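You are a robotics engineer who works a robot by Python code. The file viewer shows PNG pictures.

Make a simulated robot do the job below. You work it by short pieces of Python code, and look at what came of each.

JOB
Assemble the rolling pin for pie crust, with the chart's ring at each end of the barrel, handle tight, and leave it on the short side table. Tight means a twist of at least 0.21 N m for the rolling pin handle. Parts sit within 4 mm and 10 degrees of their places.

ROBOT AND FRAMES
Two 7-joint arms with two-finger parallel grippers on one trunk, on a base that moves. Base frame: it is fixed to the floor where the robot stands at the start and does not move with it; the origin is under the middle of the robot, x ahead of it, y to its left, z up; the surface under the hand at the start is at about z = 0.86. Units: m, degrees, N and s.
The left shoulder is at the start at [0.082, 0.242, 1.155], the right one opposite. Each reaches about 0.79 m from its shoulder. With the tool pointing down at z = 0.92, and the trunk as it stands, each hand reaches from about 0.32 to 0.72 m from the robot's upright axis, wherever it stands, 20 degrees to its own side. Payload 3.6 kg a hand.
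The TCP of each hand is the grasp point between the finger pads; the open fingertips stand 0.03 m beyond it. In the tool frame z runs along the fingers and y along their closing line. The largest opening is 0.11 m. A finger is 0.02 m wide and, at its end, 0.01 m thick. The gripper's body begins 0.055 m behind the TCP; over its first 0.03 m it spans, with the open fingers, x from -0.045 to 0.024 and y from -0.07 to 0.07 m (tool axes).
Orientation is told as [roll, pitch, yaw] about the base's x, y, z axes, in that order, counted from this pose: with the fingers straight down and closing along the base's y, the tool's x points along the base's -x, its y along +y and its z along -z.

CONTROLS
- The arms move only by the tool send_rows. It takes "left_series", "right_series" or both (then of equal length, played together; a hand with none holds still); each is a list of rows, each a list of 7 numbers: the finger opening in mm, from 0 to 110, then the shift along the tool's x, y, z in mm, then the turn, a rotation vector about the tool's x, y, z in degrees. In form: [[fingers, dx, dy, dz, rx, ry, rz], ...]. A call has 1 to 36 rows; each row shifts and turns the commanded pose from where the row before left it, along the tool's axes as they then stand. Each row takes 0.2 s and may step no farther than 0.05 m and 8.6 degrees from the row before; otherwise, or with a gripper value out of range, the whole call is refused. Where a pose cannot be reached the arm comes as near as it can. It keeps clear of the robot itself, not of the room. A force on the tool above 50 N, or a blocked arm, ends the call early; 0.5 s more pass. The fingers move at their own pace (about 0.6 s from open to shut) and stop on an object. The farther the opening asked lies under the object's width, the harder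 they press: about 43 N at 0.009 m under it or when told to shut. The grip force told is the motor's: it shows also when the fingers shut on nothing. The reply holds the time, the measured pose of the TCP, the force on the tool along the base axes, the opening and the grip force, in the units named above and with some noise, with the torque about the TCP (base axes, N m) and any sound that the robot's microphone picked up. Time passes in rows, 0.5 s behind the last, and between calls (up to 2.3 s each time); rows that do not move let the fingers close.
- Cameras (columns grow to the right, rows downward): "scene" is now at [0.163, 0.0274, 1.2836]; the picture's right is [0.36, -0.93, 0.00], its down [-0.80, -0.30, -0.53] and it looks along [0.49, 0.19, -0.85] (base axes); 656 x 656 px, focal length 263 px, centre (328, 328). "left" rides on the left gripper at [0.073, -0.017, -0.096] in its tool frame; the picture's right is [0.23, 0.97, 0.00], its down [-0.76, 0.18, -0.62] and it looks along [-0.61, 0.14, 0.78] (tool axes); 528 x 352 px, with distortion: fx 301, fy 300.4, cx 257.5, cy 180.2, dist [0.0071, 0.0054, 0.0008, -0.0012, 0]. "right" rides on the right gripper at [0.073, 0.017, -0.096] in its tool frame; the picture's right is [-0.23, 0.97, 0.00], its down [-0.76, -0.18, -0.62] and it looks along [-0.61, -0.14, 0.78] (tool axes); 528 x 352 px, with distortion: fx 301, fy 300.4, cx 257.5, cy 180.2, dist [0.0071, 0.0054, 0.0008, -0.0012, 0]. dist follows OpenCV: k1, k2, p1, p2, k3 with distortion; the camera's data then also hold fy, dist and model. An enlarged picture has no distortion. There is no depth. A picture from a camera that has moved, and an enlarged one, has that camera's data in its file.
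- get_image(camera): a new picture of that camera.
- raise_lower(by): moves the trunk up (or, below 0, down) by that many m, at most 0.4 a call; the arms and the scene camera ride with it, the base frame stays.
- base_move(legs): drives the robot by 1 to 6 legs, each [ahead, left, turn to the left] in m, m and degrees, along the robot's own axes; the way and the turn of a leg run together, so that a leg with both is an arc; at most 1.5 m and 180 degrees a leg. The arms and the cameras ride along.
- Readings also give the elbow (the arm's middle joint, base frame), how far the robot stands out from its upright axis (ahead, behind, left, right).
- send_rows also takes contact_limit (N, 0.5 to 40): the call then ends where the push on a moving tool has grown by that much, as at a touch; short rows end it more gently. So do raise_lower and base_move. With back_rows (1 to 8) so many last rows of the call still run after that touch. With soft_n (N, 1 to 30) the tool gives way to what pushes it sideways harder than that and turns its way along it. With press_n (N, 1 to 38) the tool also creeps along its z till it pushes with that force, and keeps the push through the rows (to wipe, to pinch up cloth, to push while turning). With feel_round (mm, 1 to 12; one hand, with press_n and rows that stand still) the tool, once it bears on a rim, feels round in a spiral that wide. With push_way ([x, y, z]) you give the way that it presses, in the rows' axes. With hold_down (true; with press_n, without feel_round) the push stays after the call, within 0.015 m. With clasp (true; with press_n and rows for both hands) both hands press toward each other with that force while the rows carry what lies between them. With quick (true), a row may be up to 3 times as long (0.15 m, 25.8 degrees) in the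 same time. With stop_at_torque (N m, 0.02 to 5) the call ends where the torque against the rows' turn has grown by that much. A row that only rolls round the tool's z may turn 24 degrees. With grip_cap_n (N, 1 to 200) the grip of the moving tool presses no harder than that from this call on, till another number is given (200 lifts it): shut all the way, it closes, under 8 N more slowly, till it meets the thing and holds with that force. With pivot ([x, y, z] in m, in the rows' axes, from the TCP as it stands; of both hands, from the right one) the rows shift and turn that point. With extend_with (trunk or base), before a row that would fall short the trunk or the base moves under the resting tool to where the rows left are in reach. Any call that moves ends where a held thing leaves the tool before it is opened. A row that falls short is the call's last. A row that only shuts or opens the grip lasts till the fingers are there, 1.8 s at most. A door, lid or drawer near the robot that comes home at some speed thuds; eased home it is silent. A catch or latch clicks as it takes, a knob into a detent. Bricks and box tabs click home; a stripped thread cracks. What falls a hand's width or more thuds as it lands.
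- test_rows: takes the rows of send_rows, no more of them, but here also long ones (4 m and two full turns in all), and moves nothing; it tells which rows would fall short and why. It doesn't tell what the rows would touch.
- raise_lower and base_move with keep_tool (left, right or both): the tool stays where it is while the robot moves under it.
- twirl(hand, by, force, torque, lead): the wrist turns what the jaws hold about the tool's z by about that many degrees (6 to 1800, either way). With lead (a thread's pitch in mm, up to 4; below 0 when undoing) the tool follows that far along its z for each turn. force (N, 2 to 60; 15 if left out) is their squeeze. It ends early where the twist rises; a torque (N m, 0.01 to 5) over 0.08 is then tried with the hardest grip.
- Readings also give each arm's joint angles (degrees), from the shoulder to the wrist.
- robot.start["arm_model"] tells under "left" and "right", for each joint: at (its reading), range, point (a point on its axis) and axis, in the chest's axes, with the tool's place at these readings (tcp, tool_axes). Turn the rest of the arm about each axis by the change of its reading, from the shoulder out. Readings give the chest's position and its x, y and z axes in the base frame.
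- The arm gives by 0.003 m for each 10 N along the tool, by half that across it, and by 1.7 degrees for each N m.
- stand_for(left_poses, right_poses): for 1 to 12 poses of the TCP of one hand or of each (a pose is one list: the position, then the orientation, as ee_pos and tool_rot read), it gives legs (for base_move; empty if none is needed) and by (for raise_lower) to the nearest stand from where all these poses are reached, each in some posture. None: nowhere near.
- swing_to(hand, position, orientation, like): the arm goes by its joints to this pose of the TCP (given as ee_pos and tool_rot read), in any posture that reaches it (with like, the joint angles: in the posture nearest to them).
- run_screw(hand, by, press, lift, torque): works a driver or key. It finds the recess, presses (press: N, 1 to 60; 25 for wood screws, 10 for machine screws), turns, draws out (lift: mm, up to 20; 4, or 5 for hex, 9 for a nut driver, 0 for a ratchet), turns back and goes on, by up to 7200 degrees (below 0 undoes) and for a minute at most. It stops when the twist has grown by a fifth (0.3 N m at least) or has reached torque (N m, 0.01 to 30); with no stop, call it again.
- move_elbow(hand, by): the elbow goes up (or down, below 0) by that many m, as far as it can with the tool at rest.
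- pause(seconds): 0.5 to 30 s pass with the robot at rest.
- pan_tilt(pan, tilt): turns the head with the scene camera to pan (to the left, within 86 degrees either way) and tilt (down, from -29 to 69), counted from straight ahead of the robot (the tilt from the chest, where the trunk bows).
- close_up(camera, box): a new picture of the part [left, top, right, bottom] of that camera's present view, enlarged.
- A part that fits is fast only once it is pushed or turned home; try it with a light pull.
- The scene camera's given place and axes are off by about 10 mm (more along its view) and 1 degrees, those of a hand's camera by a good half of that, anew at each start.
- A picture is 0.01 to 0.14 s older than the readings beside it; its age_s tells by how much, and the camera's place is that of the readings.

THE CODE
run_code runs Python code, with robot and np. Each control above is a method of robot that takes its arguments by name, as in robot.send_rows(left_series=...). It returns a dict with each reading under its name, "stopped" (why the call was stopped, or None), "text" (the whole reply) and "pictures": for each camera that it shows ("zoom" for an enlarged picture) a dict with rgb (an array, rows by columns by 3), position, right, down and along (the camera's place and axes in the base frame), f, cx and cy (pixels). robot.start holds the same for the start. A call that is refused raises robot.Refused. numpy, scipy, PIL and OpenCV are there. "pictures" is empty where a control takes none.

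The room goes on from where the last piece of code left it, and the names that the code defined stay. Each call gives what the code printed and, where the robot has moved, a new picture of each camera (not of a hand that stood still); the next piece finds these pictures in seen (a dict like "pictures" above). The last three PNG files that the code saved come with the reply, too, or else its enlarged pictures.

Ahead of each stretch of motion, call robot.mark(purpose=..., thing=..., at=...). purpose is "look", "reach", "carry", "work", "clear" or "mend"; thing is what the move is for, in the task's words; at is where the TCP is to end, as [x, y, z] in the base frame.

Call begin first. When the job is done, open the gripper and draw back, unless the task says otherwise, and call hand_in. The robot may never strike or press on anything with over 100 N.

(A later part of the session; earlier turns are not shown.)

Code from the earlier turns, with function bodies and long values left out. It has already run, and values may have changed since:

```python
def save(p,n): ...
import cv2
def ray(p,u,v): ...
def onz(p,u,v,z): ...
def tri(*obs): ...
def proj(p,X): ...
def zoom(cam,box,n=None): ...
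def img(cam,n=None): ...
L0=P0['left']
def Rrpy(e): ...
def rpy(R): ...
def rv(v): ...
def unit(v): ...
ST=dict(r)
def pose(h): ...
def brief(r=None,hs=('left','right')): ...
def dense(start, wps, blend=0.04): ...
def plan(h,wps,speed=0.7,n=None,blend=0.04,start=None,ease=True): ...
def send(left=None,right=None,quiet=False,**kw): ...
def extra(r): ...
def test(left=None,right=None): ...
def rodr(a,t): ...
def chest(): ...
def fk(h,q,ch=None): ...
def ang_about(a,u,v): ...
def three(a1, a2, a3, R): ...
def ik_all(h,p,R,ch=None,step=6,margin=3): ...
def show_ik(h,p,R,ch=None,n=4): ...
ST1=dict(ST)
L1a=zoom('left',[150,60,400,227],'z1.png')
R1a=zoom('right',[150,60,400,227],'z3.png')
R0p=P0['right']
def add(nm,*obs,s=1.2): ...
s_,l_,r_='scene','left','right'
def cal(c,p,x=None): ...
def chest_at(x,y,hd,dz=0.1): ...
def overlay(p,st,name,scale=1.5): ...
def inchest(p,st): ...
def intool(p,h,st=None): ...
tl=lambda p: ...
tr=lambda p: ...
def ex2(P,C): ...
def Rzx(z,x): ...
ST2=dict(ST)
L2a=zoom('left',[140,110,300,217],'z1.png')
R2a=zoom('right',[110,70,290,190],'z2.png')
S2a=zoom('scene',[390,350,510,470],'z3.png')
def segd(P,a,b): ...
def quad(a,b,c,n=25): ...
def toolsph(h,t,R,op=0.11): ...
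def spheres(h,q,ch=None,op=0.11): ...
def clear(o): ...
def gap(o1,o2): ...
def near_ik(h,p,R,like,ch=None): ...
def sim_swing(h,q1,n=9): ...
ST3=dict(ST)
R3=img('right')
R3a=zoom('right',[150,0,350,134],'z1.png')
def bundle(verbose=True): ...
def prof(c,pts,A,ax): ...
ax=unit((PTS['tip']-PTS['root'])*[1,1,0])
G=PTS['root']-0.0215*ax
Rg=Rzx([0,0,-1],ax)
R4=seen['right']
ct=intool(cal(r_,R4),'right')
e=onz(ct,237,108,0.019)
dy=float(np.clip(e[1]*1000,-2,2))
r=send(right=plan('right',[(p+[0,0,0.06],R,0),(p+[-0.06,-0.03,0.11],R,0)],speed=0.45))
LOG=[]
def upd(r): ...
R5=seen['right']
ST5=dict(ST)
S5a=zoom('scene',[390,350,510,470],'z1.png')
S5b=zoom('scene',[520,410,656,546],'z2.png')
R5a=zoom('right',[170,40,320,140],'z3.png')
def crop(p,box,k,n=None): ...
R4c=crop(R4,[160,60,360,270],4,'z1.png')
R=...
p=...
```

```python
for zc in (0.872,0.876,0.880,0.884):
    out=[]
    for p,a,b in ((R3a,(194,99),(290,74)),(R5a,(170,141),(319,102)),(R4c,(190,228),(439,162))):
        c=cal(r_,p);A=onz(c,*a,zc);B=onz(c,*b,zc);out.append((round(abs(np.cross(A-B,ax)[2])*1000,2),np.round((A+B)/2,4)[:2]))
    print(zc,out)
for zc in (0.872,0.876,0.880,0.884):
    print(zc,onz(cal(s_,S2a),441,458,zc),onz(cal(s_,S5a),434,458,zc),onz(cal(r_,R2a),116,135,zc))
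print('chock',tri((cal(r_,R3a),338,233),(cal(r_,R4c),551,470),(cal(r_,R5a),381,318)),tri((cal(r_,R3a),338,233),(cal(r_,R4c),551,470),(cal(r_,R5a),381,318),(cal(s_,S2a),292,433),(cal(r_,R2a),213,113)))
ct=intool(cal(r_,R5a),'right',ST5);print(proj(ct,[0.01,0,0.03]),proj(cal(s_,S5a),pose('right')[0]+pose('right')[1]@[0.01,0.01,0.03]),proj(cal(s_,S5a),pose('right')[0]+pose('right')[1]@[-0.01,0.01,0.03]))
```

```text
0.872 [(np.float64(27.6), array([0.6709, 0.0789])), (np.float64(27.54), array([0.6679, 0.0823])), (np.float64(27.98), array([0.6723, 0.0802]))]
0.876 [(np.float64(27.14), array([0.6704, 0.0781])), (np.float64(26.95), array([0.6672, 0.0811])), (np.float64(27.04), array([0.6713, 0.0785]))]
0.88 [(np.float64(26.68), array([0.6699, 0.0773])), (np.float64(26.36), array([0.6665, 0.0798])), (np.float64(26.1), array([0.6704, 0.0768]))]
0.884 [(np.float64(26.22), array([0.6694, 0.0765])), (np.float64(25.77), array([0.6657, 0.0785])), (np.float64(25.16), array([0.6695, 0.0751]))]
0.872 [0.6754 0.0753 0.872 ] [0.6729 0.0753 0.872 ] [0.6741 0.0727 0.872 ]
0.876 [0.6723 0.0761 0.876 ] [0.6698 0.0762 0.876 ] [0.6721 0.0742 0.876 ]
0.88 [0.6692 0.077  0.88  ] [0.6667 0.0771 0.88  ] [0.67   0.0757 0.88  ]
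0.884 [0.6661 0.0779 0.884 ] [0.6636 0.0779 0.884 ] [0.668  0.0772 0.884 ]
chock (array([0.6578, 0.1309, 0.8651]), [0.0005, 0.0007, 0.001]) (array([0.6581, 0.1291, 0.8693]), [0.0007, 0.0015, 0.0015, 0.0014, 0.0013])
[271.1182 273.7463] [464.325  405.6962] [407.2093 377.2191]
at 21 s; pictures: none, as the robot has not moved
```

```python
from scipy.ndimage import map_coordinates, gaussian_filter1d
def projn(p,X):
    d=np.asarray(X)-p['position'];z=d@p['along'];return np.stack([p['cx']+p['f']*(d@p['right'])/z,p['cy']+p.get('fy',p['f'])*(d@p['down'])/z],-1)
def rect(c,A,ax,s0,s1,rmax,k=8):
    # picture resampled in (along axis, across) mm
    n=unit(np.cross(ax,A-c['position']));s=np.arange(s0,s1,1/k)/1000;t=np.arange(-rmax,rmax,1/k)/1000
    uv=projn(c,A+s[None,:,None]*ax+t[:,None,None]*n)
    return np.stack([map_coordinates(c['rgb'][...,j].astype(float),[uv[...,1]-.5,uv[...,0]-.5],order=1) for j in range(3)],-1)
def grid(im,s0,rmax,k,ds=10,dt=5):
    im=np.ascontiguousarray(np.clip(im,0,255).astype(np.uint8))
    for s in range(int(np.ceil(s0/ds))*ds,int(s0+im.shape[1]/k)+1,ds):
        x=int((s-s0)*k);cv2.putText(im,str(s),(x+2,12),0,.4,(255,255,0))
        for t in range(-int(rmax//dt)*dt,int(rmax)+1,dt): cv2.drawMarker(im,(x,int((t+rmax)*k)),(0,255,255) if t else (255,0,0),0,5)
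    return im
H=zoom('scene',[400,370,500,470]);c=cal(s_,H);A=onz(cal(s_,S5a),434,458,0.879)
im=rect(c,A,ax,-95,15,20);c2_=cal(s_,S5b);A2=onz(c2_,300,220,0.879);im2=rect(c2_,A2,-ax,-95,15,20)
save(np.vstack([grid(im*1.4,-95,20,8),grid(im2*1.4,-95,20,8)]),'z1.png')
ch=im[...,1]/im[...,0]
for s in range(-80,-5,3):
    col=gaussian_filter1d(ch[:,(s+95)*8-3:(s+95)*8+4].mean(1),1.5);g=np.gradient(col);i=20+g[20:95].argmin();j=225+g[225:300].argmax();print(s,(j-i)/16,end=' | ')
```

```text
-80 14.25 | -77 14.375 | -74 13.625 | -71 14.375 | -68 14.4375 | -65 14.3125 | -62 13.625 | -59 14.1875 | -56 14.25 | -53 14.1875 | -50 14.0625 | -47 13.8125 | -44 13.5 | -41 12.4375 | -38 12.0625 | -35 12.625 | -32 12.3125 | -29 12.0625 | -26 11.875 | -23 10.75 | -20 10.375 | -17 10.9375 | -14 12.3125 | -11 12.5 | -8 13.4375 |
at 21 s; pictures: z1.png
```

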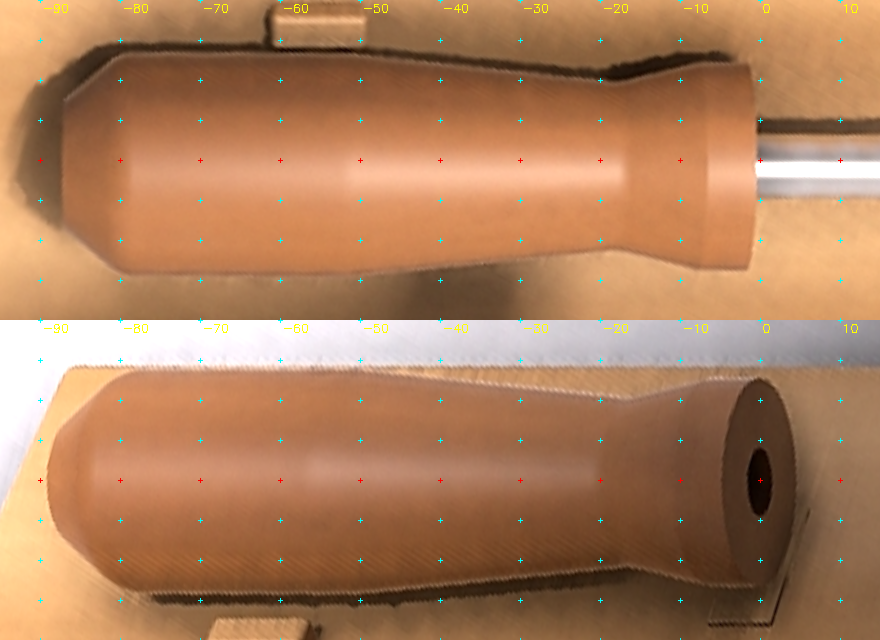

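```python
Ms=[]
for p,h,st in ((R3,r_,ST3),(R5,r_,ST5),(R2a,r_,ST2),(R1a,r_,ST1),(R0p,r_,robot.start),(L2a,l_,ST2),(L1a,l_,ST1),(L0,l_,robot.start)):
    q=intool(p,h,st);m=np.array([1,1 if h==r_ else -1,1]);Ms.append([q['position']*m,q['right']*m*m[1],q['down']*m,q['along']*m])
MM=np.mean(Ms,0);print(MM)
def hc(h,p):
    m=np.array([1,1 if h==r_ else -1,1]);q=dict(p);q['position']=MM[0]*m;q['right']=MM[1]*m*m[1];q['down']=MM[2]*m;q['along']=MM[3]*m
    return cal(h,q)
p,R=pose('right');e=onz(hc(r_,R5a),244,121,p[2]-0.878);print(e,p+R@e)
G=p+R@(e-[0.0212,0,0]);G[2]=0.902
rows=plan('right',[(G+[0,0,0.045],Rg,44),(G,Rg,44)],speed=0.35,blend=0.02)
for x in rows:x[0]=44
robot.mark(purpose='mend',thing='rod with fixed handle',at=[float(G[0]),float(G[1]),0.894])
r=send(right=rows)
r=send(right=[[44,0,0,1.5,0,0,0]]*9,contact_limit=3)
R6a=zoom('right',[160,60,360,194],'z1.png')
```

```text
[[ 0.0731  0.0174 -0.0961]
 [-0.2287  0.9735  0.0011]
 [-0.7613 -0.1782 -0.6234]
 [-0.6067 -0.1434  0.7819]]
[ 0.0124 -0.0058  0.0894] [0.6656 0.0783 0.8779]
t 22.7 stopped: None base [0.1039, 0.142, 14.8] chest [0.1414, 0.1513, 1.2561]
  right [0.6681, 0.0987, 0.9024] [0.2, 0.2, 83.2] F [0.4, -1.0, 0.2] T [-0.01, 0.02, 0.0] open 0.0439 0.1 
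     q [88.3, 27.9, -109.9, 76.2, -112.7, 78.2, 138.7] elb [0.5283, -0.123, 1.2082]
  >> right joints allow a turn about the tool's z of: [60.0, -310.0]
t 24.4 stopped: stopped in row 6 (right hand): the force on the tool changed by as much as was asked; the commanded pose now lies on the row's line, as far along as the tool got base [0.1039, 0.1419, 14.8] chest [0.141, 0.1512, 1.2561]
  right [0.6689, 0.0978, 0.8984] [0.2, 0.2, 83.2] F [-0.8, -0.2, 2.2] T [-0.01, -0.05, 0.02] open 0.044 0.1 
     q [87.8, 27.8, -109.8, 75.8, -112.8, 77.9, 138.7] elb [0.5258, -0.1272, 1.2077]
  >> right joints allow a turn about the tool's z of: [50.0, -310.0]
  >> stopped in row 6 (right hand): the force on the tool changed by as much as was asked; the commanded pose now lies on the row's line, as far along as the tool got
at 24 s; pictures: scene, right, z1.png
```

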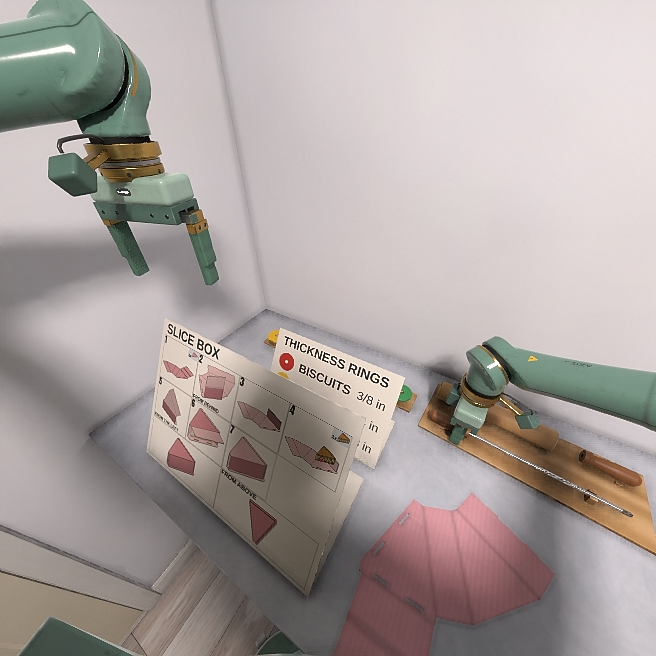

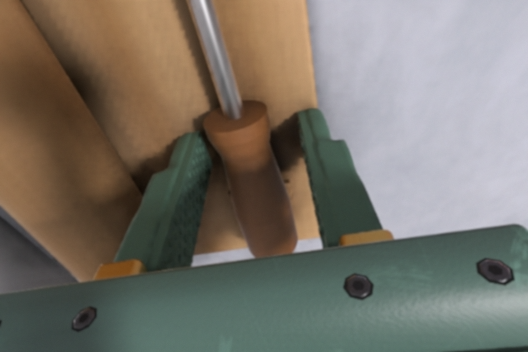

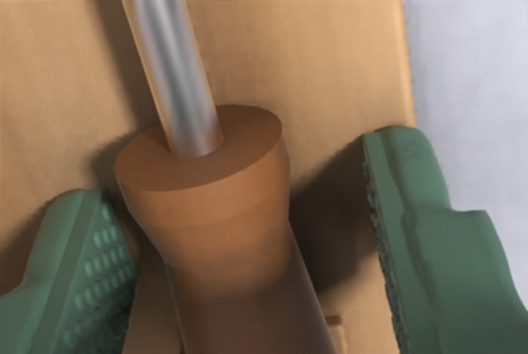

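```python
ct=hc(r_,R6a)
for zt in (0.016,0.019,0.022):
    A=onz(ct,114,170,zt);B=onz(ct,283,125,zt);print(zt,(A+B)/2,abs(A-B)[1])
print(onz(ct,99,189,.03),onz(ct,362,133,.03))
fy=(onz(ct,99,189,.03)[1]+onz(ct,362,133,.03)[1])/2
e=(onz(ct,114,170,.018)+onz(ct,283,125,.018))/2
dy=float((e[1]-fy)*1000);print(dy)
r=send(right=[[36,0,dy,-0.7,0,0,0],[0,0,0,0,0,0,0],[0,0,0,0,0,0,0],[0,0,0,0,0,0,0]])
a=zoom('right',[160,60,360,194]);sa=zoom('scene',[410,340,656,586])
r=send(right=[[0,0,0,-2.5,0,0,0]]*4+[[0,0,0,0,0,0,0]]*3)
b=zoom('right',[160,60,360,194]);sb=zoom('scene',[410,340,656,586])
save(np.hstack([a['rgb'],b['rgb']]),'z1.png');save(np.hstack([sa['rgb'],sb['rgb']]),'z2.png')
```

```text
0.016 [ 0.0208 -0.0015  0.016 ] 0.026409605473345456
0.019 [ 0.0194 -0.0021  0.019 ] 0.02714550327446655
0.022 [ 0.018  -0.0027  0.022 ] 0.02788140107558764
[ 0.0104 -0.0229  0.03  ] [0.011  0.0231 0.03  ]
-2.0051811136426334
t 25.4 stopped: None base [0.1039, 0.142, 14.8] chest [0.1415, 0.1513, 1.256]
  right [0.6692, 0.0977, 0.8978] [0.3, 0.2, 83.2] F [0.2, 0.1, 0.6] T [-0.01, -0.01, 0.01] open 0.0229 42.7 
     q [87.8, 27.7, -109.8, 75.3, -112.6, 78.0, 138.2] elb [0.5258, -0.1272, 1.2077]
  >> right joints allow a turn about the tool's z of: [60.0, -310.0]
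t 26.9 stopped: None base [0.1039, 0.142, 14.8] chest [0.1415, 0.1513, 1.256]
  right [0.6708, 0.0981, 0.9063] [0.2, 0.1, 83.1] F [-0.4, -0.2, -0.7] T [-0.03, 0.02, -0.02] open 0.0229 42.9 
     q [88.8, 28.1, -109.7, 76.3, -112.5, 78.8, 138.3] elb [0.5269, -0.1264, 1.2137]
  >> right joints allow a turn about the tool's z of: [60.0, -310.0]
at 27 s; pictures: scene, right, z1.png, z2.png
```

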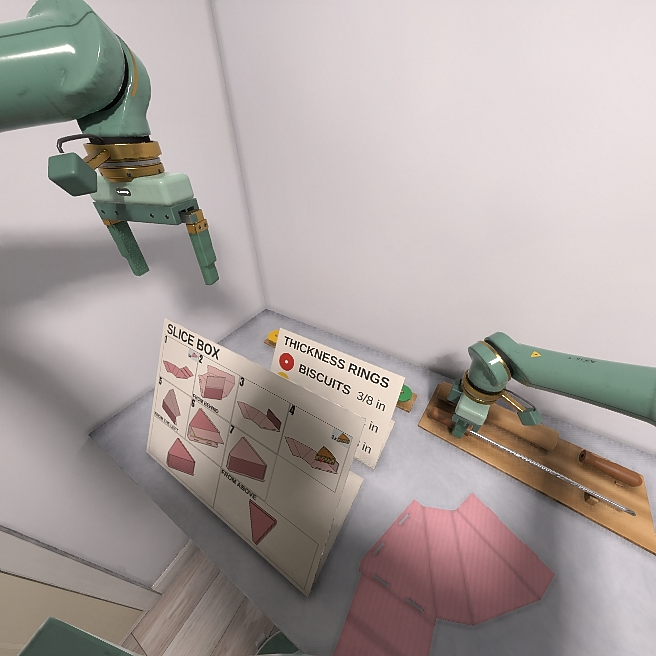

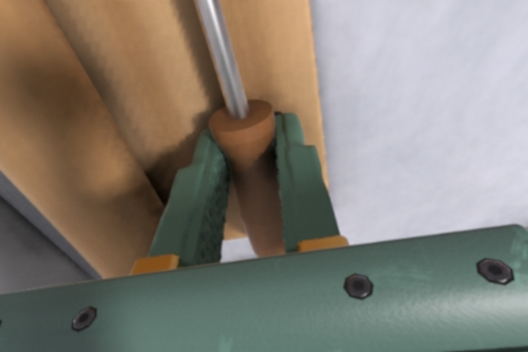

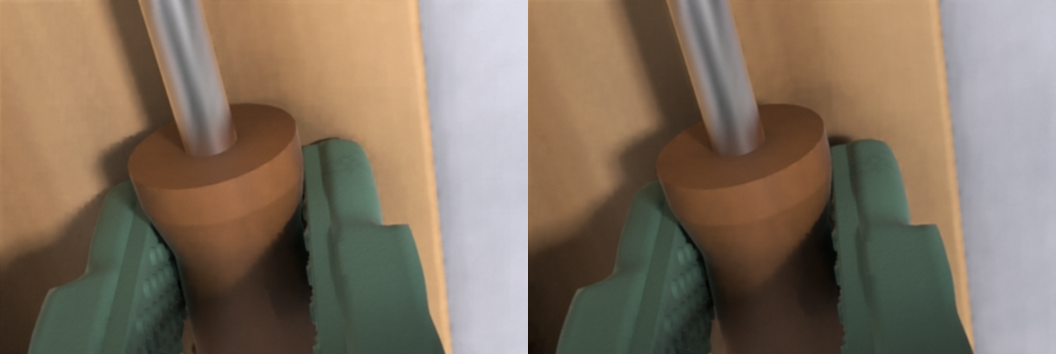

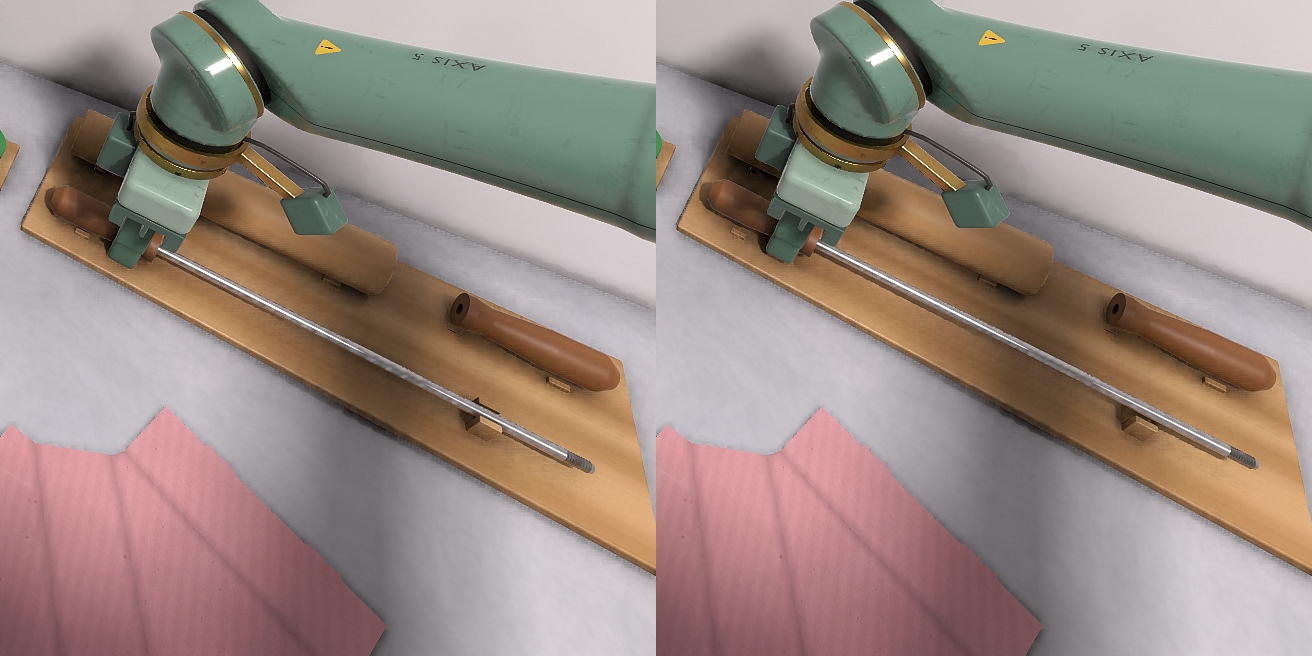

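```python
def dirv(az,el): az,el=np.radians([az,el]);return np.array([np.cos(el)*np.cos(az),np.cos(el)*np.sin(az),np.sin(el)])
def Rrod(az,el): return Rzx(dirv(az,el-90),dirv(az,el))
def poses_of(h,rows,start=None):
    p,R=start[:2] if start else pose(h);p=np.array(p);out=[]
    for x in rows:
        p=p+R@np.array(x[1:4])/1000;R=R@rv(x[4:7]);out.append((p,R,x[0]/1000))
    return out
def rodsph(p,R): return [(p+R@[x,0,0.018],0.006 if x>0.03 else 0.014) for x in np.linspace(-0.06,0.285,12)]
def check(h,rows,held=None,ch=None,start=None,q0=None,every=2,other=None):
    q=np.array(q0 if q0 is not None else ST[h+'_joint angles']);oh='left' if h=='right' else 'right'
    oo=other if other is not None else spheres(oh,ST[oh+'_joint angles'],op=ST[oh+'_opening'])+(HELD[oh](*pose(oh)) if HELD[oh] else [])
    ps=poses_of(h,rows,start)
    for i,(p,R,op) in enumerate(ps):
        if i%every and i<len(ps)-1: continue
        qn=near_ik(h,p,R,q,ch)
        if qn is None: print(i,'no ik',p);continue
        q=qn;o=spheres(h,q,ch,op)+(HELD[h](p,R) if HELD[h] else []);print(i,np.round(p,3),np.round(q).astype(int),np.round(fk(h,q,ch)[2][3],2),list(clear(o).values()),gap(o,oo))
    return q
HELD={'left':None,'right':rodsph}
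p,R=pose('right')
rows=plan('right',[(p+[0,0,0.04],R,0),([0.56,0.09,1.01],Rrod(-65,15),0),([0.51,0.09,1.06],Rrod(10,35),0)],speed=0.6)
print(len(rows));check('right',rows);test(right=rows)
```

```text
27
0 [0.671 0.098 0.908] [  89   28 -109   76 -113   79  138] [ 0.53 -0.13  1.21] [0.086, 0.068, 0.668, 0.015] 0.343
2 [0.668 0.098 0.942] [  93   30 -109   80 -112   83  137] [ 0.53 -0.13  1.23] [0.082, 0.07, 0.669, 0.05] 0.343
4 [0.64  0.096 0.964] [  98   31 -112   90 -115   87  136] [ 0.53 -0.14  1.26] [0.085, 0.102, 0.67, 0.068] 0.343
6 [0.608 0.093 0.983] [ 102   31 -115   99 -118   91  134] [ 0.53 -0.14  1.28] [0.077, 0.139, 0.659, 0.082] 0.338
8 [0.576 0.091 1.001] [ 106   30 -117  107 -120   95  132] [ 0.53 -0.14  1.3 ] [0.067, 0.14, 0.65, 0.096] 0.315
10 [0.557 0.09  1.013] [ 109   29 -118  114 -123   97  128] [ 0.52 -0.13  1.31] [0.067, 0.12, 0.645, 0.105] 0.303
12 [0.55 0.09 1.02] [ 111   29 -119  118 -128   97  124] [ 0.52 -0.13  1.32] [0.072, 0.092, 0.647, 0.11] 0.301
14 [0.544 0.09  1.026] [ 113   29 -119  123 -132   97  120] [ 0.52 -0.13  1.33] [0.081, 0.07, 0.65, 0.114] 0.303
16 [0.537 0.09  1.033] [ 114   29 -120  127 -136   97  116] [ 0.52 -0.13  1.33] [0.092, 0.054, 0.649, 0.118] 0.309
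18 [0.531 0.09  1.039] [ 116   29 -121  132 -141   96  112] [ 0.52 -0.14  1.34] [0.08, 0.046, 0.651, 0.122] 0.317
20 [0.524 0.09  1.046] [ 117   30 -122  136 -145   96  107] [ 0.51 -0.14  1.35] [0.074, 0.046, 0.655, 0.127] 0.312
22 [0.518 0.09  1.052] [ 119   31 -124  140 -150   94  102] [ 0.51 -0.15  1.35] [0.073, 0.055, 0.661, 0.131] 0.31
24 no ik [0.5112 0.09   1.0588]
26 no ik [0.51 0.09 1.06]
every row is in reach
at 27 s; pictures: scene
```

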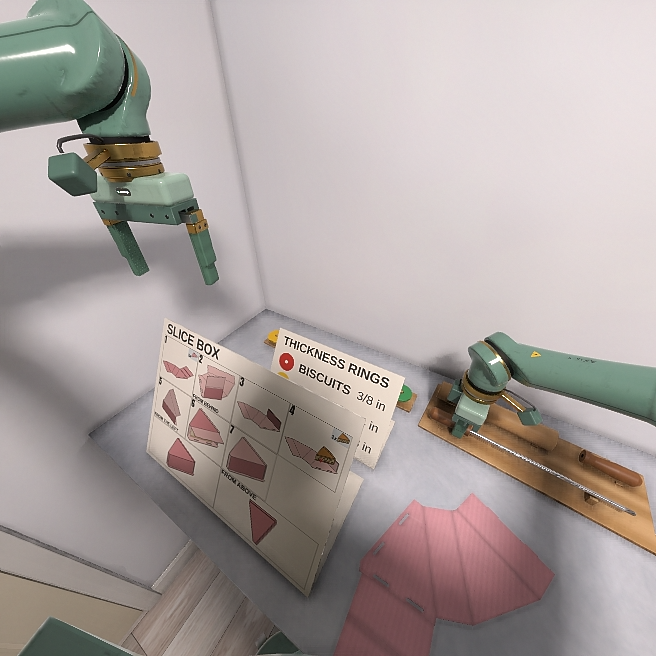

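```python
rows=plan('right',[(p+[0,0,0.045],R,0),([0.56,0.09,1.01],Rrod(-65,12),0),([0.51,0.09,1.04],Rrod(-15,20),0)],speed=0.55)
check('right',rows,every=4);test(right=rows)
robot.mark(purpose='carry',thing='rod with fixed handle',at=[0.51,0.09,1.04])
r=send(right=rows)
b=zoom('right',[160,60,360,194]);save(np.hstack([a['rgb'],b['rgb']]),'z1.png')
cB=chest_at(0.115,0.17,-33,0.1)
for yaw in (88,-92,178):
  for z in (0.902,1.05): show_ik('left',[0.72,0.563,z],Rrpy([0,0,yaw]),cB,3)
print(onz(cal(l_,L2a),176,146,0.888))
```

```text
0 [0.671 0.098 0.907] [  89   28 -109   76 -113   79  138] [ 0.53 -0.13  1.21] [0.086, 0.068, 0.668, 0.015] 0.343
4 [0.645 0.096 0.965] [  97   31 -111   88 -114   86  136] [ 0.53 -0.14  1.25] [0.085, 0.095, 0.671, 0.07] 0.343
8 [0.584 0.092 0.997] [ 106   31 -116  106 -118   91  132] [ 0.53 -0.14  1.29] [0.073, 0.142, 0.659, 0.096] 0.327
12 [0.549 0.09  1.017] [ 111   30 -118  117 -122   93  125] [ 0.52 -0.14  1.32] [0.072, 0.1, 0.655, 0.111] 0.31
16 [0.53  0.09  1.028] [ 114   30 -120  125 -127   92  115] [ 0.52 -0.14  1.33] [0.091, 0.06, 0.651, 0.119] 0.311
20 [0.512 0.09  1.039] [ 117   31 -120  132 -131   91  106] [ 0.51 -0.14  1.34] [0.074, 0.046, 0.652, 0.128] 0.321
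22 [0.51 0.09 1.04] [ 117   31 -121  133 -132   91  105] [ 0.51 -0.14  1.35] [0.073, 0.046, 0.652, 0.129] 0.32
every row is in reach
t 32.0 stopped: None base [0.1039, 0.142, 14.8] chest [0.1413, 0.1515, 1.2566]
  right [0.511, 0.0907, 1.0407] [0.2, 20.3, 165.1] F [0.7, 0.2, -1.3] T [-0.01, 0.06, 0.04] open 0.0229 42.5 
     q [119.8, 29.1, -123.0, 132.8, -129.8, 88.1, 106.8] elb [0.5091, -0.138, 1.3602]
  >> right joints allow a turn about the tool's z of: [100.0, -290.0]
left [0.72  0.563 0.902] [ 0.  0. 88.] 86
     [  18.   35.   48.   75.  138.  141. -165.] [0.455 0.47  1.022]
     [-21.  95. -15.  75. -89.  61. -96.] [0.486 0.588 1.261]
     [ -54.  125.  -27.   75.   -8.   37. -130.] [0.564 0.481 1.321]
     [  24.   30.   54.   75.   58. -143.  118.] [0.469 0.44  1.018]
     [ 75.  20. 103.  75. -44. -96.  50.] [0.582 0.315 1.151]
     [ -56.  128.  -30.   75. -158.  -38.   62.] [0.571 0.466 1.32 ]
left [0.72  0.563 1.05 ] [ 0.  0. 88.] 89
     [ 67.  23.  71.  85.  57. 154. 140.] [0.576 0.336 1.133]
     [  18.  110.  -42.   85.  -88.   78. -101.] [0.453 0.596 1.348]
     [ 154.   44.  134.   85.  -17.   51. -130.] [0.52  0.47  1.427]
     [  67.   23.   71.   85.    7. -154.   90.] [0.576 0.336 1.133]
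     [103.  20.  99.  85. -71. -94.  46.] [0.597 0.306 1.292]
     [ 150.   41.  132.   85. -161.  -51.   71.] [0.528 0.453 1.427]
left [0.72  0.563 0.902] [  0.   0. -92.] 111
     [ 24.  30.  54.  75. 125. 143.   5.] [0.469 0.44  1.018]
     [ -24.   77.   13.   75. -121.   84.   79.] [0.45  0.605 1.188]
     [-54. 125. -27.  75.  -8.  37.  50.] [0.564 0.481 1.321]
     [  24.   30.   54.   75.   58. -143.  -62.] [0.469 0.44  1.018]
     [  75.   20.  103.   75.  -44.  -96. -130.] [0.582 0.315 1.151]
     [ -56.  128.  -30.   75. -158.  -38. -118.] [0.571 0.466 1.32 ]
left [0.72  0.563 1.05 ] [  0.   0. -92.] 96
     [ 67.  23.  71.  85.  57. 154. -40.] [0.576 0.336 1.133]
     [116.  23. 109.  85.  45.  79.  -1.] [0.589 0.326 1.343]
     [154.  44. 134.  85. -17.  51.  50.] [0.52  0.47  1.427]
     [  67.   23.   71.   85.    7. -154.  -90.] [0.576 0.336 1.133]
     [ 103.   20.   99.   85.  -71.  -94. -134.] [0.597 0.306 1.292]
     [ 150.   41.  132.   85. -161.  -51. -109.] [0.528 0.453 1.427]
left [0.72  0.563 0.902] [  0.   0. 178.] 106
     [ 24.  30.  54.  75. 125. 143. -85.] [0.469 0.44  1.018]
     [ -24.   77.   13.   75. -121.   84.  -11.] [0.45  0.605 1.188]
     [-54. 125. -27.  75.  -8.  37. -40.] [0.564 0.481 1.321]
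     [  24.   30.   54.   75.   58. -143. -152.] [0.469 0.44  1.018]
     [ 78.  21. 107.  75. -50. -91. 137.] [0.587 0.317 1.167]
     [ -56.  128.  -30.   75. -158.  -38.  152.] [0.571 0.466 1.32 ]
left [0.72  0.563 1.05 ] [  0.   0. 178.] 93
     [  67.   23.   71.   84.   57.  154. -130.] [0.576 0.336 1.133]
     [116.  23. 109.  84.  45.  79. -91.] [0.589 0.326 1.343]
     [154.  44. 134.  84. -17.  51. -40.] [0.52  0.47  1.427]
     [  -3.   64.   39.   84.  122. -151. -109.] [0.451 0.585 1.137]
     [  51.  102.  -59.   84.  128.  -93. -138.] [0.441 0.616 1.297]
     [ 150.   41.  132.   84. -161.  -51.  161.] [0.528 0.453 1.427]
[0.7211 0.5658 0.888 ]
at 32 s; pictures: scene, right, z1.png
```

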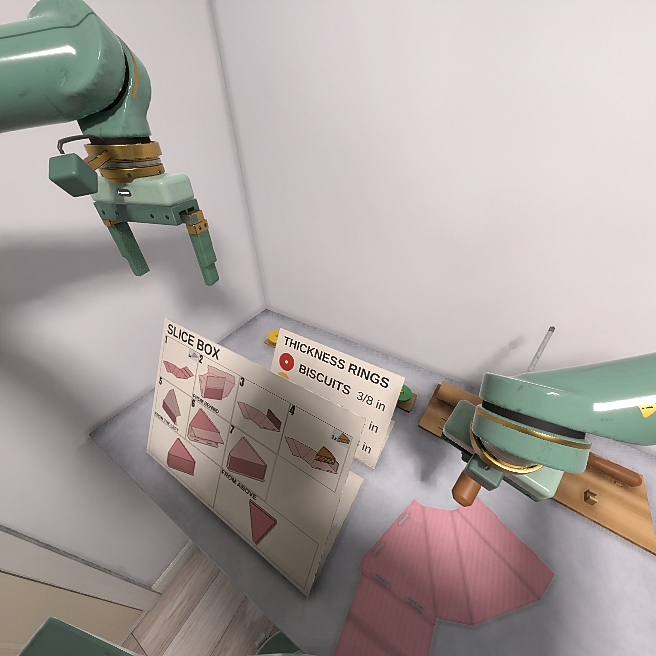

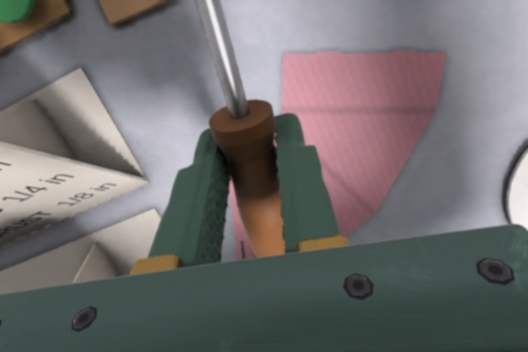

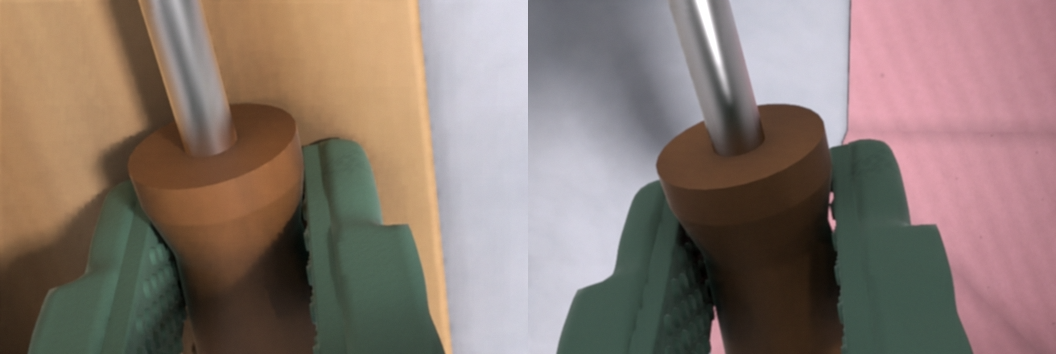

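```python
cB=chest_at(0.12,0.16,-25,0.1)
def show2(h,p,R,ch=None,op=0.07,step=20):
    so=ik_all(h,p,R,ch,step=step);print(np.round(p,3),np.round(R[:,2],2),np.round(R[:,0],2))
    for sg in (-1,1):
        for q,e in sorted([x for x in so if x[0][5]*sg>0 and x[0][1]<90 and x[0][2]<-20],key=lambda x:x[1][2]): print('    ',np.round(q).astype(int),np.round(e,2),list(clear(spheres(h,q,ch,op)).values()))
show2('left',[0.72,0.565,0.902],Rrpy([0,0,88]),cB)
show2('left',[0.70,0.52,1.12],Rrpy([0,0,88]),cB)
d=dirv(60,25);P=np.array([0.40,-0.14,1.07])+0.3*d
show2('left',P,Rzx(-d,[0.519,-0.614,0.583]),cB)
show2('left',[0.742,0.10,0.902],Rrpy([0,0,83]),cB)
show2('left',[0.49,-0.04,1.40],Rzx(dirv(-100,0),[0,0,1]),cB)
show2('left',[0.49,-0.04,1.15],Rzx(dirv(-100,0),[0,0,1]),cB)
d=dirv(90,70);show2('left',np.array([0.49,-0.06,1.04])+0.33*d,Rzx(-d,dirv(-90,0)),cB)
```

```text
[0.72  0.565 0.902] [ 0.  0. -1.] [-0.03 -1.    0.  ]
     [ 38  78 -52  70 110 -83 126] [0.45 0.6  1.19] [0.011, 0.036, 0.182, 0.01]
     [  95   78 -124   70  121  -68  120] [0.47 0.59 1.24] [0.048, 0.036, 0.191, 0.01]
     [  38   78  -52   70 -118   83 -102] [0.45 0.6  1.19] [0.011, 0.036, 0.182, 0.01]
     [  95   78 -124   70  -96   68  -97] [0.47 0.59 1.24] [0.048, 0.036, 0.191, 0.01]
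[0.7  0.52 1.12] [ 0.  0. -1.] [-0.03 -1.    0.  ]
     [  50   87  -32   90  133 -128  161] [0.44 0.62 1.25] [0.061, 0.054, 0.163, 0.228]
     [  50   87  -32   90 -138  128 -111] [0.44 0.62 1.25] [0.061, 0.054, 0.163, 0.228]
[0.536 0.095 1.197] [-0.45 -0.78 -0.42] [ 0.52 -0.62  0.59]
     [  56   48  -35  115  142  -84 -146] [0.53 0.48 1.14] [-0.006, 0.152, 0.305, 0.221]
     [  77   59  -63  115  151  -66 -164] [0.54 0.51 1.21] [0.048, 0.152, 0.272, 0.287]
     [ 56  48 -35 115 -87  84 -15] [0.53 0.48 1.14] [-0.006, 0.152, 0.305, 0.221]
     [ 77  59 -63 115 -65  66 -20] [0.54 0.51 1.21] [0.048, 0.152, 0.272, 0.287]
     [ 109   61 -103  115  -40   53  -34] [0.53 0.52 1.29] [0.103, 0.152, 0.265, 0.287]
     [ 135   53 -137  115  -11   49  -57] [0.52 0.5  1.37] [0.127, 0.152, 0.286, 0.287]
[0.742 0.1   0.902] [ 0.  0. -1.] [-0.12 -0.99  0.  ]
     [  56    7  -24   52   64 -122  164] [0.51 0.27 1.08] [-0.033, -0.003, 0.412, 0.01]
     [  60   14  -43   52   79 -114  168] [0.53 0.3  1.1 ] [-0.021, -0.003, 0.412, 0.01]
     [  67   19  -63   52   92 -104  168] [0.55 0.31 1.13] [-0.003, -0.003, 0.412, 0.01]
     [ 76  22 -84  52 104 -93 167] [0.56 0.32 1.16] [0.019, -0.003, 0.412, 0.01]
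     [  85   21 -106   52  117  -82  163] [0.57 0.31 1.19] [0.042, -0.003, 0.412, 0.01]
     [  93   17 -126   52  132  -71  157] [0.57 0.29 1.23] [0.062, -0.003, 0.412, 0.01]
     [  56    7  -24   52  161  122 -100] [0.51 0.27 1.08] [-0.033, -0.003, 0.412, 0.01]
     [  67   19  -63   52 -154  104  -77] [0.55 0.31 1.13] [-0.003, -0.003, 0.412, 0.01]
     [  76   22  -84   52 -131   93  -69] [0.56 0.32 1.16] [0.019, -0.003, 0.412, 0.01]
     [  85   21 -106   52 -109   81  -63] [0.57 0.31 1.19] [0.042, -0.003, 0.412, 0.01]
     [  93   17 -126   52  -87   71  -62] [0.57 0.29 1.23] [0.062, -0.003, 0.412, 0.01]
[ 0.49 -0.04  1.4 ] [-0.17 -0.98  0.  ] [0. 0. 1.]
     [  68    9  -23  118   93  -78 -152] [0.54 0.27 1.14] [0.005, 0.233, 0.412, 0.224]
     [  77   23  -37  118   93  -58 -153] [0.57 0.33 1.18] [0.036, 0.211, 0.412, 0.27]
     [  90   35  -55  118   93  -37 -154] [0.58 0.39 1.25] [0.077, 0.205, 0.398, 0.326]
     [ 109   42  -78  118   95  -16 -157] [0.57 0.42 1.32] [0.115, 0.219, 0.362, 0.326]
     [ 131   41 -104  118 -104   -4   45] [0.53 0.44 1.4 ] [0.147, 0.233, 0.349, 0.326]
     [ 150   34 -127  118  -81  -25   41] [0.49 0.43 1.47] [0.147, 0.233, 0.359, 0.326]
     [  68    9  -23  118 -131   78  -16] [0.54 0.27 1.14] [0.005, 0.233, 0.412, 0.224]
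     [  77   23  -37  118 -118   58   -4] [0.57 0.33 1.18] [0.036, 0.211, 0.412, 0.27]
     [  90   35  -55  118 -106   37    7] [0.58 0.39 1.25] [0.077, 0.205, 0.398, 0.326]
     [109  42 -78 118 -94  16  14] [0.57 0.42 1.32] [0.115, 0.219, 0.362, 0.326]
     [ 131   41 -104  118   73    4 -137] [0.53 0.44 1.4 ] [0.147, 0.233, 0.349, 0.326]
     [ 150   34 -127  118   87   25 -151] [0.49 0.43 1.47] [0.147, 0.233, 0.359, 0.326]
[ 0.49 -0.04  1.15] [-0.17 -0.98  0.  ] [0. 0. 1.]
     [ 26  12 -26 121  90 -62 163] [0.41 0.35 0.98] [-0.035, 0.233, 0.412, 0.063]
     [ 36  27 -40 121  88 -41 164] [0.47 0.4  1.02] [-0.042, 0.233, 0.386, 0.104]
     [ 51  37 -59 121  85 -20 166] [0.52 0.43 1.08] [-0.033, 0.233, 0.357, 0.167]
     [ 71  43 -83 121 -10  -2 -99] [0.56 0.43 1.16] [0.018, 0.231, 0.35, 0.23]
     [  94   41 -110  121  -74  -21  -16] [0.57 0.42 1.24] [0.069, 0.211, 0.368, 0.23]
     [ 112   32 -131  121  -67  -42   -3] [0.57 0.38 1.32] [0.075, 0.21, 0.406, 0.23]
     [  26   12  -26  121 -123   62  -50] [0.41 0.35 0.98] [-0.035, 0.233, 0.412, 0.063]
     [  36   27  -40  121 -113   41  -37] [0.47 0.4  1.02] [-0.042, 0.233, 0.386, 0.104]
     [  51   37  -59  121 -105   20  -24] [0.52 0.43 1.08] [-0.033, 0.233, 0.357, 0.167]
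     [  94   41 -110  121   95   21  154] [0.57 0.42 1.24] [0.069, 0.211, 0.368, 0.23]
     [ 112   32 -131  121   91   42  156] [0.57 0.38 1.32] [0.075, 0.21, 0.406, 0.23]
[0.49  0.053 1.35 ] [-0.   -0.34 -0.94] [ 0.   -0.94  0.34]
     [ 113   25  -58  101  158 -132 -111] [0.56 0.34 1.36] [0.13, 0.22, 0.412, 0.326]
     [ 129   31  -79  101  156 -110 -131] [0.54 0.38 1.42] [0.147, 0.248, 0.404, 0.326]
     [ 113   25  -58  101 -119  132  -28] [0.56 0.34 1.36] [0.13, 0.22, 0.412, 0.326]
     [129  31 -79 101 -95 110 -21] [0.54 0.38 1.42] [0.147, 0.248, 0.404, 0.326]
     [ 146   31 -101  101  -74   92  -23] [0.49 0.4  1.47] [0.147, 0.249, 0.383, 0.326]
     [ 162   25 -122  101  -53   80  -31] [0.43 0.4  1.52] [0.147, 0.249, 0.383, 0.326]
at 32 s; pictures: none, as the robot has not moved
```

```python
def sim_swing(h,q1,n=11,ch=None):
    q0=np.array(ST[h+'_joint angles']);oh='left' if h=='right' else 'right';oo=spheres(oh,ST[oh+'_joint angles'],ch)
    if HELD[oh]: oo=oo+HELD[oh](*fk(oh,ST[oh+'_joint angles'],ch)[:2])
    for s in np.linspace(0,1,n):
        q=q0+s*(q1-q0);t,R,pts,_=fk(h,q,ch);o=spheres(h,q,ch);print(np.round(t,3),np.round(R[:,2],2),list(clear(o).values()),gap(o,oo))
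q1=near_ik('left',[0.58,0.48,1.23],Rrpy([0,0,88]),[140,70,-120,100,-90,100,-80],cB);print(q1,fk('left',q1,cB)[2][3]);sim_swing('left',q1,ch=cB)
q2=near_ik('left',[0.48,0.55,1.23],Rrpy([0,0,128]),[140,55,-120,100,-90,100,-80]);print(q2);sim_swing('left',q2)
```

```text
[  77.1242   97.6756  -41.3015  114.6846 -142.6051  158.1184 -113.979 ] [0.3859 0.6465 1.2843]
[0.645 0.267 1.27 ] [ 0.  0. -1.] [0.147, 0.124, 0.274, 0.326] 0.318
[0.712 0.232 1.275] [ 0.34 -0.26 -0.9 ] [0.142, 0.073, 0.261, 0.326] 0.318
[0.776 0.21  1.324] [ 0.66 -0.48 -0.58] [0.133, -0.006, 0.247, 0.326] 0.318
[0.798 0.206 1.403] [ 0.77 -0.63 -0.1 ] [0.123, -0.028, 0.232, 0.326] 0.318
[0.763 0.208 1.469] [ 0.6  -0.75  0.29] [0.113, 0.034, 0.217, 0.326] 0.318
[0.693 0.209 1.481] [ 0.26 -0.88  0.39] [0.104, 0.059, 0.201, 0.326] 0.318
[0.632 0.215 1.428] [-0.03 -0.99  0.14] [0.095, 0.106, 0.185, 0.326] 0.318
[0.604 0.249 1.34 ] [-0.12 -0.94 -0.32] [0.089, 0.135, 0.171, 0.326] 0.314
[0.603 0.322 1.264] [-0.05 -0.67 -0.74] [0.09, 0.141, 0.158, 0.326] 0.318
[0.598 0.412 1.229] [ 0.01 -0.3  -0.96] [0.1, 0.153, 0.147, 0.326] 0.318
[0.58 0.48 1.23] [-0. -0. -1.] [0.098, 0.173, 0.138, 0.326] 0.318
[ 141.9267   48.393  -125.2525   96.1299  -96.1169  109.1733  -63.4282]
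[0.448 0.56  1.269] [ 0.  0. -1.] [0.111, 0.336, 0.127, 0.325] 0.318
[0.515 0.578 1.277] [ 0.33  0.1  -0.94] [0.132, 0.297, 0.129, 0.325] 0.318
[0.581 0.594 1.314] [ 0.66  0.19 -0.72] [0.176, 0.232, 0.13, 0.325] 0.318
[0.629 0.59  1.372] [ 0.9   0.18 -0.39] [0.186, 0.186, 0.132, 0.325] 0.318
[0.651 0.554 1.429] [ 1.   -0.   -0.08] [0.226, 0.16, 0.133, 0.325] 0.318
[0.645 0.495 1.455] [ 0.95 -0.31  0.08] [0.253, 0.166, 0.135, 0.325] 0.318
[0.619 0.438 1.435] [ 0.79 -0.61 -0.  ] [0.24, 0.183, 0.136, 0.325] 0.318
[0.583 0.41  1.376] [ 0.59 -0.75 -0.29] [0.215, 0.209, 0.138, 0.325] 0.267
[0.547 0.427 1.305] [ 0.38 -0.66 -0.65] [0.188, 0.236, 0.139, 0.325] 0.214
[0.512 0.481 1.251] [ 0.19 -0.36 -0.91] [0.104, 0.25, 0.141, 0.325] 0.253
[0.48 0.55 1.23] [-0.  0. -1.] [0.073, 0.265, 0.142, 0.325] 0.318
at 32 s; pictures: none, as the robot has not moved
```

```python
def leg_to(x,y,hd,fr=None):
    x0,y0,h0=fr or ST['robot x, y, heading'];th=hd-h0;d=rv([0,0,-(h0+th/2)])@[x-x0,y-y0,0]/np.sinc(th/360);return [float(d[0]),float(d[1]),float(th)]
q2=near_ik('left',[0.46,0.57,1.245],Rrpy([0,0,128]),[140,55,-120,100,-90,100,-80]);print(q2)
robot.mark(purpose='reach',thing='green pie crust ring',at=[0.72,0.565,1.05])
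r=upd(robot.swing_to(hand='left',position=[0.46,0.57,1.245],orientation=[0,0,128],like=list(map(float,q2))));brief(r,['left']);extra(r)
if not r['stopped']:
    r=upd(robot.base_move(legs=[leg_to(0.118,0.16,-25)]));brief(r);extra(r)
```

```text
[ 146.7623   51.5699 -128.0749   97.0352  -97.2245  112.6267  -67.8394]
t 38.2 stopped: None base [0.1039, 0.142, 14.8] chest [0.1413, 0.1513, 1.2562]
  left [0.4606, 0.5702, 1.244] [-0.1, -0.2, 127.8] F [0.3, 0.9, 0.6] T [0.02, 0.01, -0.01] open 0.11 0.1 
     q [146.1, 52.0, -127.0, 96.9, -98.3, 113.6, -68.3] elb [0.1818, 0.6492, 1.4086]
t 40.5 stopped: None base [0.1208, 0.1575, -25.6] chest [0.1535, 0.145, 1.2559]
  left [0.6677, 0.2606, 1.2443] [0.0, -0.1, 87.9] F [0.2, -1.0, 0.6] T [0.03, 0.0, 0.03] open 0.11 0.1 
     q [146.2, 51.9, -126.9, 96.9, -98.3, 113.7, -68.2] elb [0.5096, 0.5005, 1.4046]
  right [0.3956, -0.1393, 1.0431] [0.2, 20.3, 125.0] F [-0.1, -0.5, -1.6] T [0.04, -0.01, 0.02] open 0.0232 42.8 
     q [119.9, 29.2, -123.0, 132.9, -129.7, 88.2, 106.9] elb [0.2498, -0.3145, 1.3559]
at 41 s; pictures: scene, right, left
```

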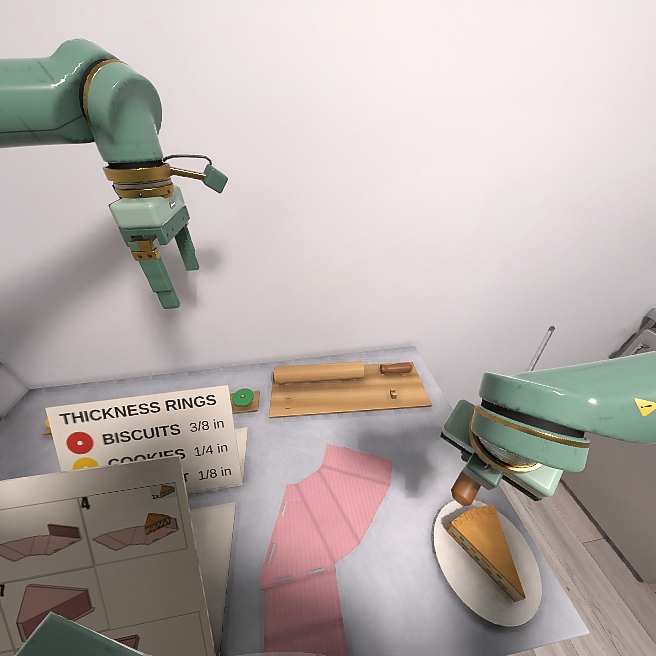

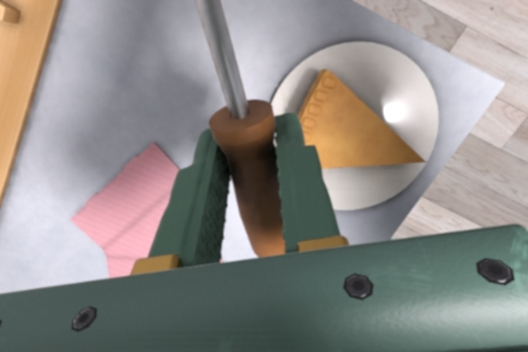

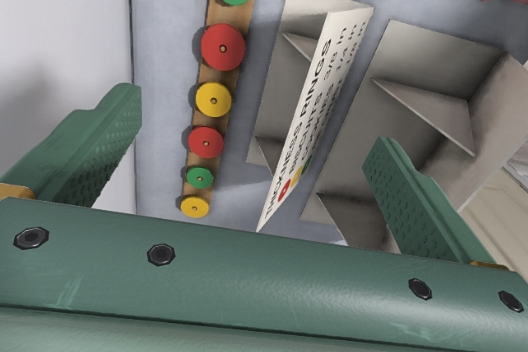

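```python
L7=zoom('left',[150,100,310,240]);print(onz(cal(l_,seen['left']),199,178,0.888),onz(cal(l_,seen['left']),223,48,0.888),onz(cal(l_,seen['left']),257,231,1.037),[onz(cal(l_,seen['left']),*x,0.858) for x in [(132,40),(136,200)]])
RL=Rrpy([0,0,87]);RR1=Rrod(62,25);PR1=np.array([0.42,-0.15,1.08])
rl=plan('left',[([0.718,0.53,1.12],RL,80),([0.721,0.565,0.985],RL,76)],n=22,blend=0.08)
rr=plan('right',[(PR1,RR1,0)],n=22)
check('left',rl);check('right',rr,every=3);test(left=rl,right=rr)
```

```text
[0.7259 0.56   0.888 ] [0.7078 0.3168 0.888 ] [0.6201 0.5237 1.037 ] [array([0.8437, 0.3393, 0.858 ]), array([0.8581, 0.67  , 0.858 ])]
0 [0.668 0.261 1.244] [ 147   52 -128   97  -97  113  -68] [0.51 0.5  1.41] [0.139, 0.077, 0.285, 0.324] 0.318
2 [0.671 0.276 1.237] [ 147   54 -130   98  -99  113  -69] [0.5  0.51 1.4 ] [0.139, 0.075, 0.275, 0.324] 0.318
4 [0.678 0.318 1.218] [ 150   60 -134   99 -102  113  -74] [0.49 0.54 1.38] [0.139, 0.069, 0.246, 0.324] 0.318
6 [0.687 0.365 1.196] [ 154   66 -140   99 -106  113  -80] [0.48 0.56 1.36] [0.125, 0.062, 0.22, 0.304] 0.318
8 [0.696 0.411 1.175] [ 154   73 -141   98 -114  116  -88] [0.47 0.59 1.33] [0.106, 0.055, 0.197, 0.283] 0.318
10 [0.705 0.458 1.153] [ 153   80 -140   94 -122  120  -97] [0.46 0.6  1.3 ] [0.089, 0.047, 0.181, 0.261] 0.318
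12 [0.713 0.504 1.131] [ 156   84 -144   89 -126  119 -105] [0.45 0.61 1.29] [0.075, 0.04, 0.171, 0.239] 0.318
14 [0.718 0.535 1.097] [ 139   88 -129   86 -128  116 -109] [0.44 0.62 1.26] [0.055, 0.036, 0.166, 0.205] 0.318
16 [0.72  0.549 1.047] [ 144   89 -144   84 -121  104 -105] [0.44 0.62 1.26] [0.051, 0.035, 0.164, 0.155] 0.318
18 [0.721 0.561 1.002] [ 115   88 -123   81 -115   93 -103] [0.44 0.62 1.25] [0.044, 0.035, 0.166, 0.11] 0.318
20 [0.721 0.565 0.985] [ 114   87 -125   79 -112   89 -102] [0.45 0.62 1.25] [0.039, 0.035, 0.168, 0.094] 0.318
21 [0.721 0.565 0.985] [ 113   87 -124   79 -112   89 -102] [0.45 0.62 1.25] [0.039, 0.035, 0.168, 0.093] 0.318
0 [ 0.396 -0.139  1.044] [ 120   30 -123  133 -130   88  105] [ 0.25 -0.32  1.36] [0.288, 0.247, 0.852, 0.132] 0.32
3 [ 0.399 -0.141  1.049] [ 122   34 -124  136 -132   81   93] [ 0.23 -0.33  1.36] [0.289, 0.194, 0.852, 0.136] 0.332
6 [ 0.403 -0.143  1.054] [ 124   38 -126  137 -131   73   77] [ 0.2  -0.34  1.36] [0.295, 0.154, 0.852, 0.141] 0.343
9 [ 0.407 -0.144  1.06 ] [ 126   43 -128  137 -127   64   58] [ 0.18 -0.35  1.36] [0.308, 0.138, 0.852, 0.146] 0.343
12 [ 0.41  -0.146  1.065] [ 126   47 -129  135 -118   56   34] [ 0.16 -0.36  1.36] [0.326, 0.147, 0.852, 0.151] 0.283
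15 [ 0.414 -0.147  1.071] [ 126   50 -128  131 -104   52    5] [ 0.15 -0.37  1.35] [0.265, 0.18, 0.838, 0.156] 0.225
18 [ 0.418 -0.149  1.076] [ 124   51 -125  125  -91   53  -25] [ 0.15 -0.37  1.34] [0.219, 0.234, 0.778, 0.161] 0.195
21 [ 0.42 -0.15  1.08] [ 122   50 -123  121  -84   57  -45] [ 0.15 -0.37  1.34] [0.198, 0.278, 0.749, 0.164] 0.174
every row is in reach
at 41 s; pictures: scene, 130_zoom.png
```

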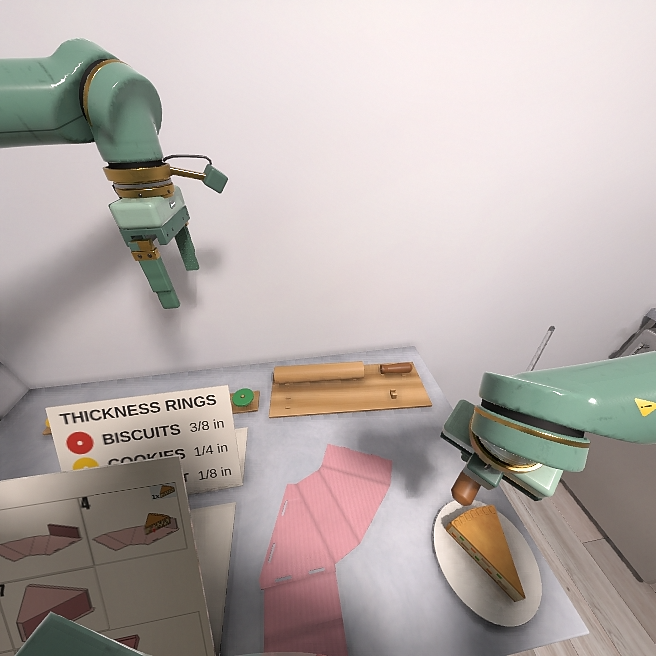

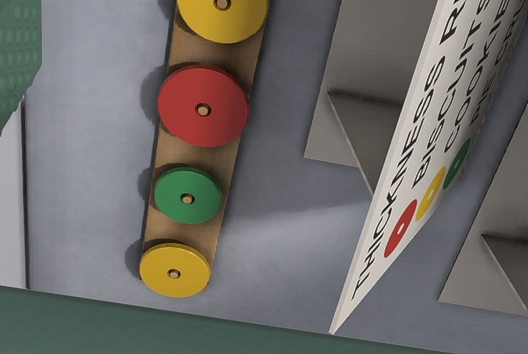

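```python
rl=plan('left',[([0.718,0.53,1.13],RL,80),([0.722,0.56,1.06],RL,76)],n=22,blend=0.06)
robot.mark(purpose='reach',thing='green pie crust ring',at=[0.723,0.562,0.902])
r=send(left=rl,right=rr)
print(clear(spheres('left',ST['left_joint angles'],op=0.076)))
L8=img('left');uv=proj(cal(l_,L8),[0.723,0.562,0.888]);L8a=zoom('left',[uv[0]-66,max(0,uv[1]-44),uv[0]+66,max(0,uv[1]-44)+88],'z1.png');ST8=dict(ST)
```

```text
t 45.8 stopped: None base [0.1208, 0.1574, -25.6] chest [0.1532, 0.1455, 1.2564]
  left [0.722, 0.5588, 1.0617] [-0.2, 0.0, 86.8] F [0.1, 0.8, 0.4] T [-0.03, -0.01, 0.01] open 0.0758 0.0 
     q [130.5, 89.1, -126.6, 82.0, -123.6, 107.4, -109.2] elb [0.4393, 0.6219, 1.2558]
  right [0.4221, -0.1486, 1.0791] [-0.1, 25.0, -118.0] F [0.4, 1.2, -1.0] T [0.01, 0.03, 0.01] open 0.0232 43.4 
     q [121.3, 50.6, -122.4, 121.4, -84.7, 57.6, -44.2] elb [0.1492, -0.3725, 1.337]
  >> left joints allow a turn about the tool's z of: [60.0, -280.0]
  >> right joints allow a turn about the tool's z of: [220.0, -120.0]
{'cards': 0.059, 'wall': 0.034, 'lwall': 0.163, 'tab': 0.169}
at 46 s; pictures: scene, right, left, z1.png
```

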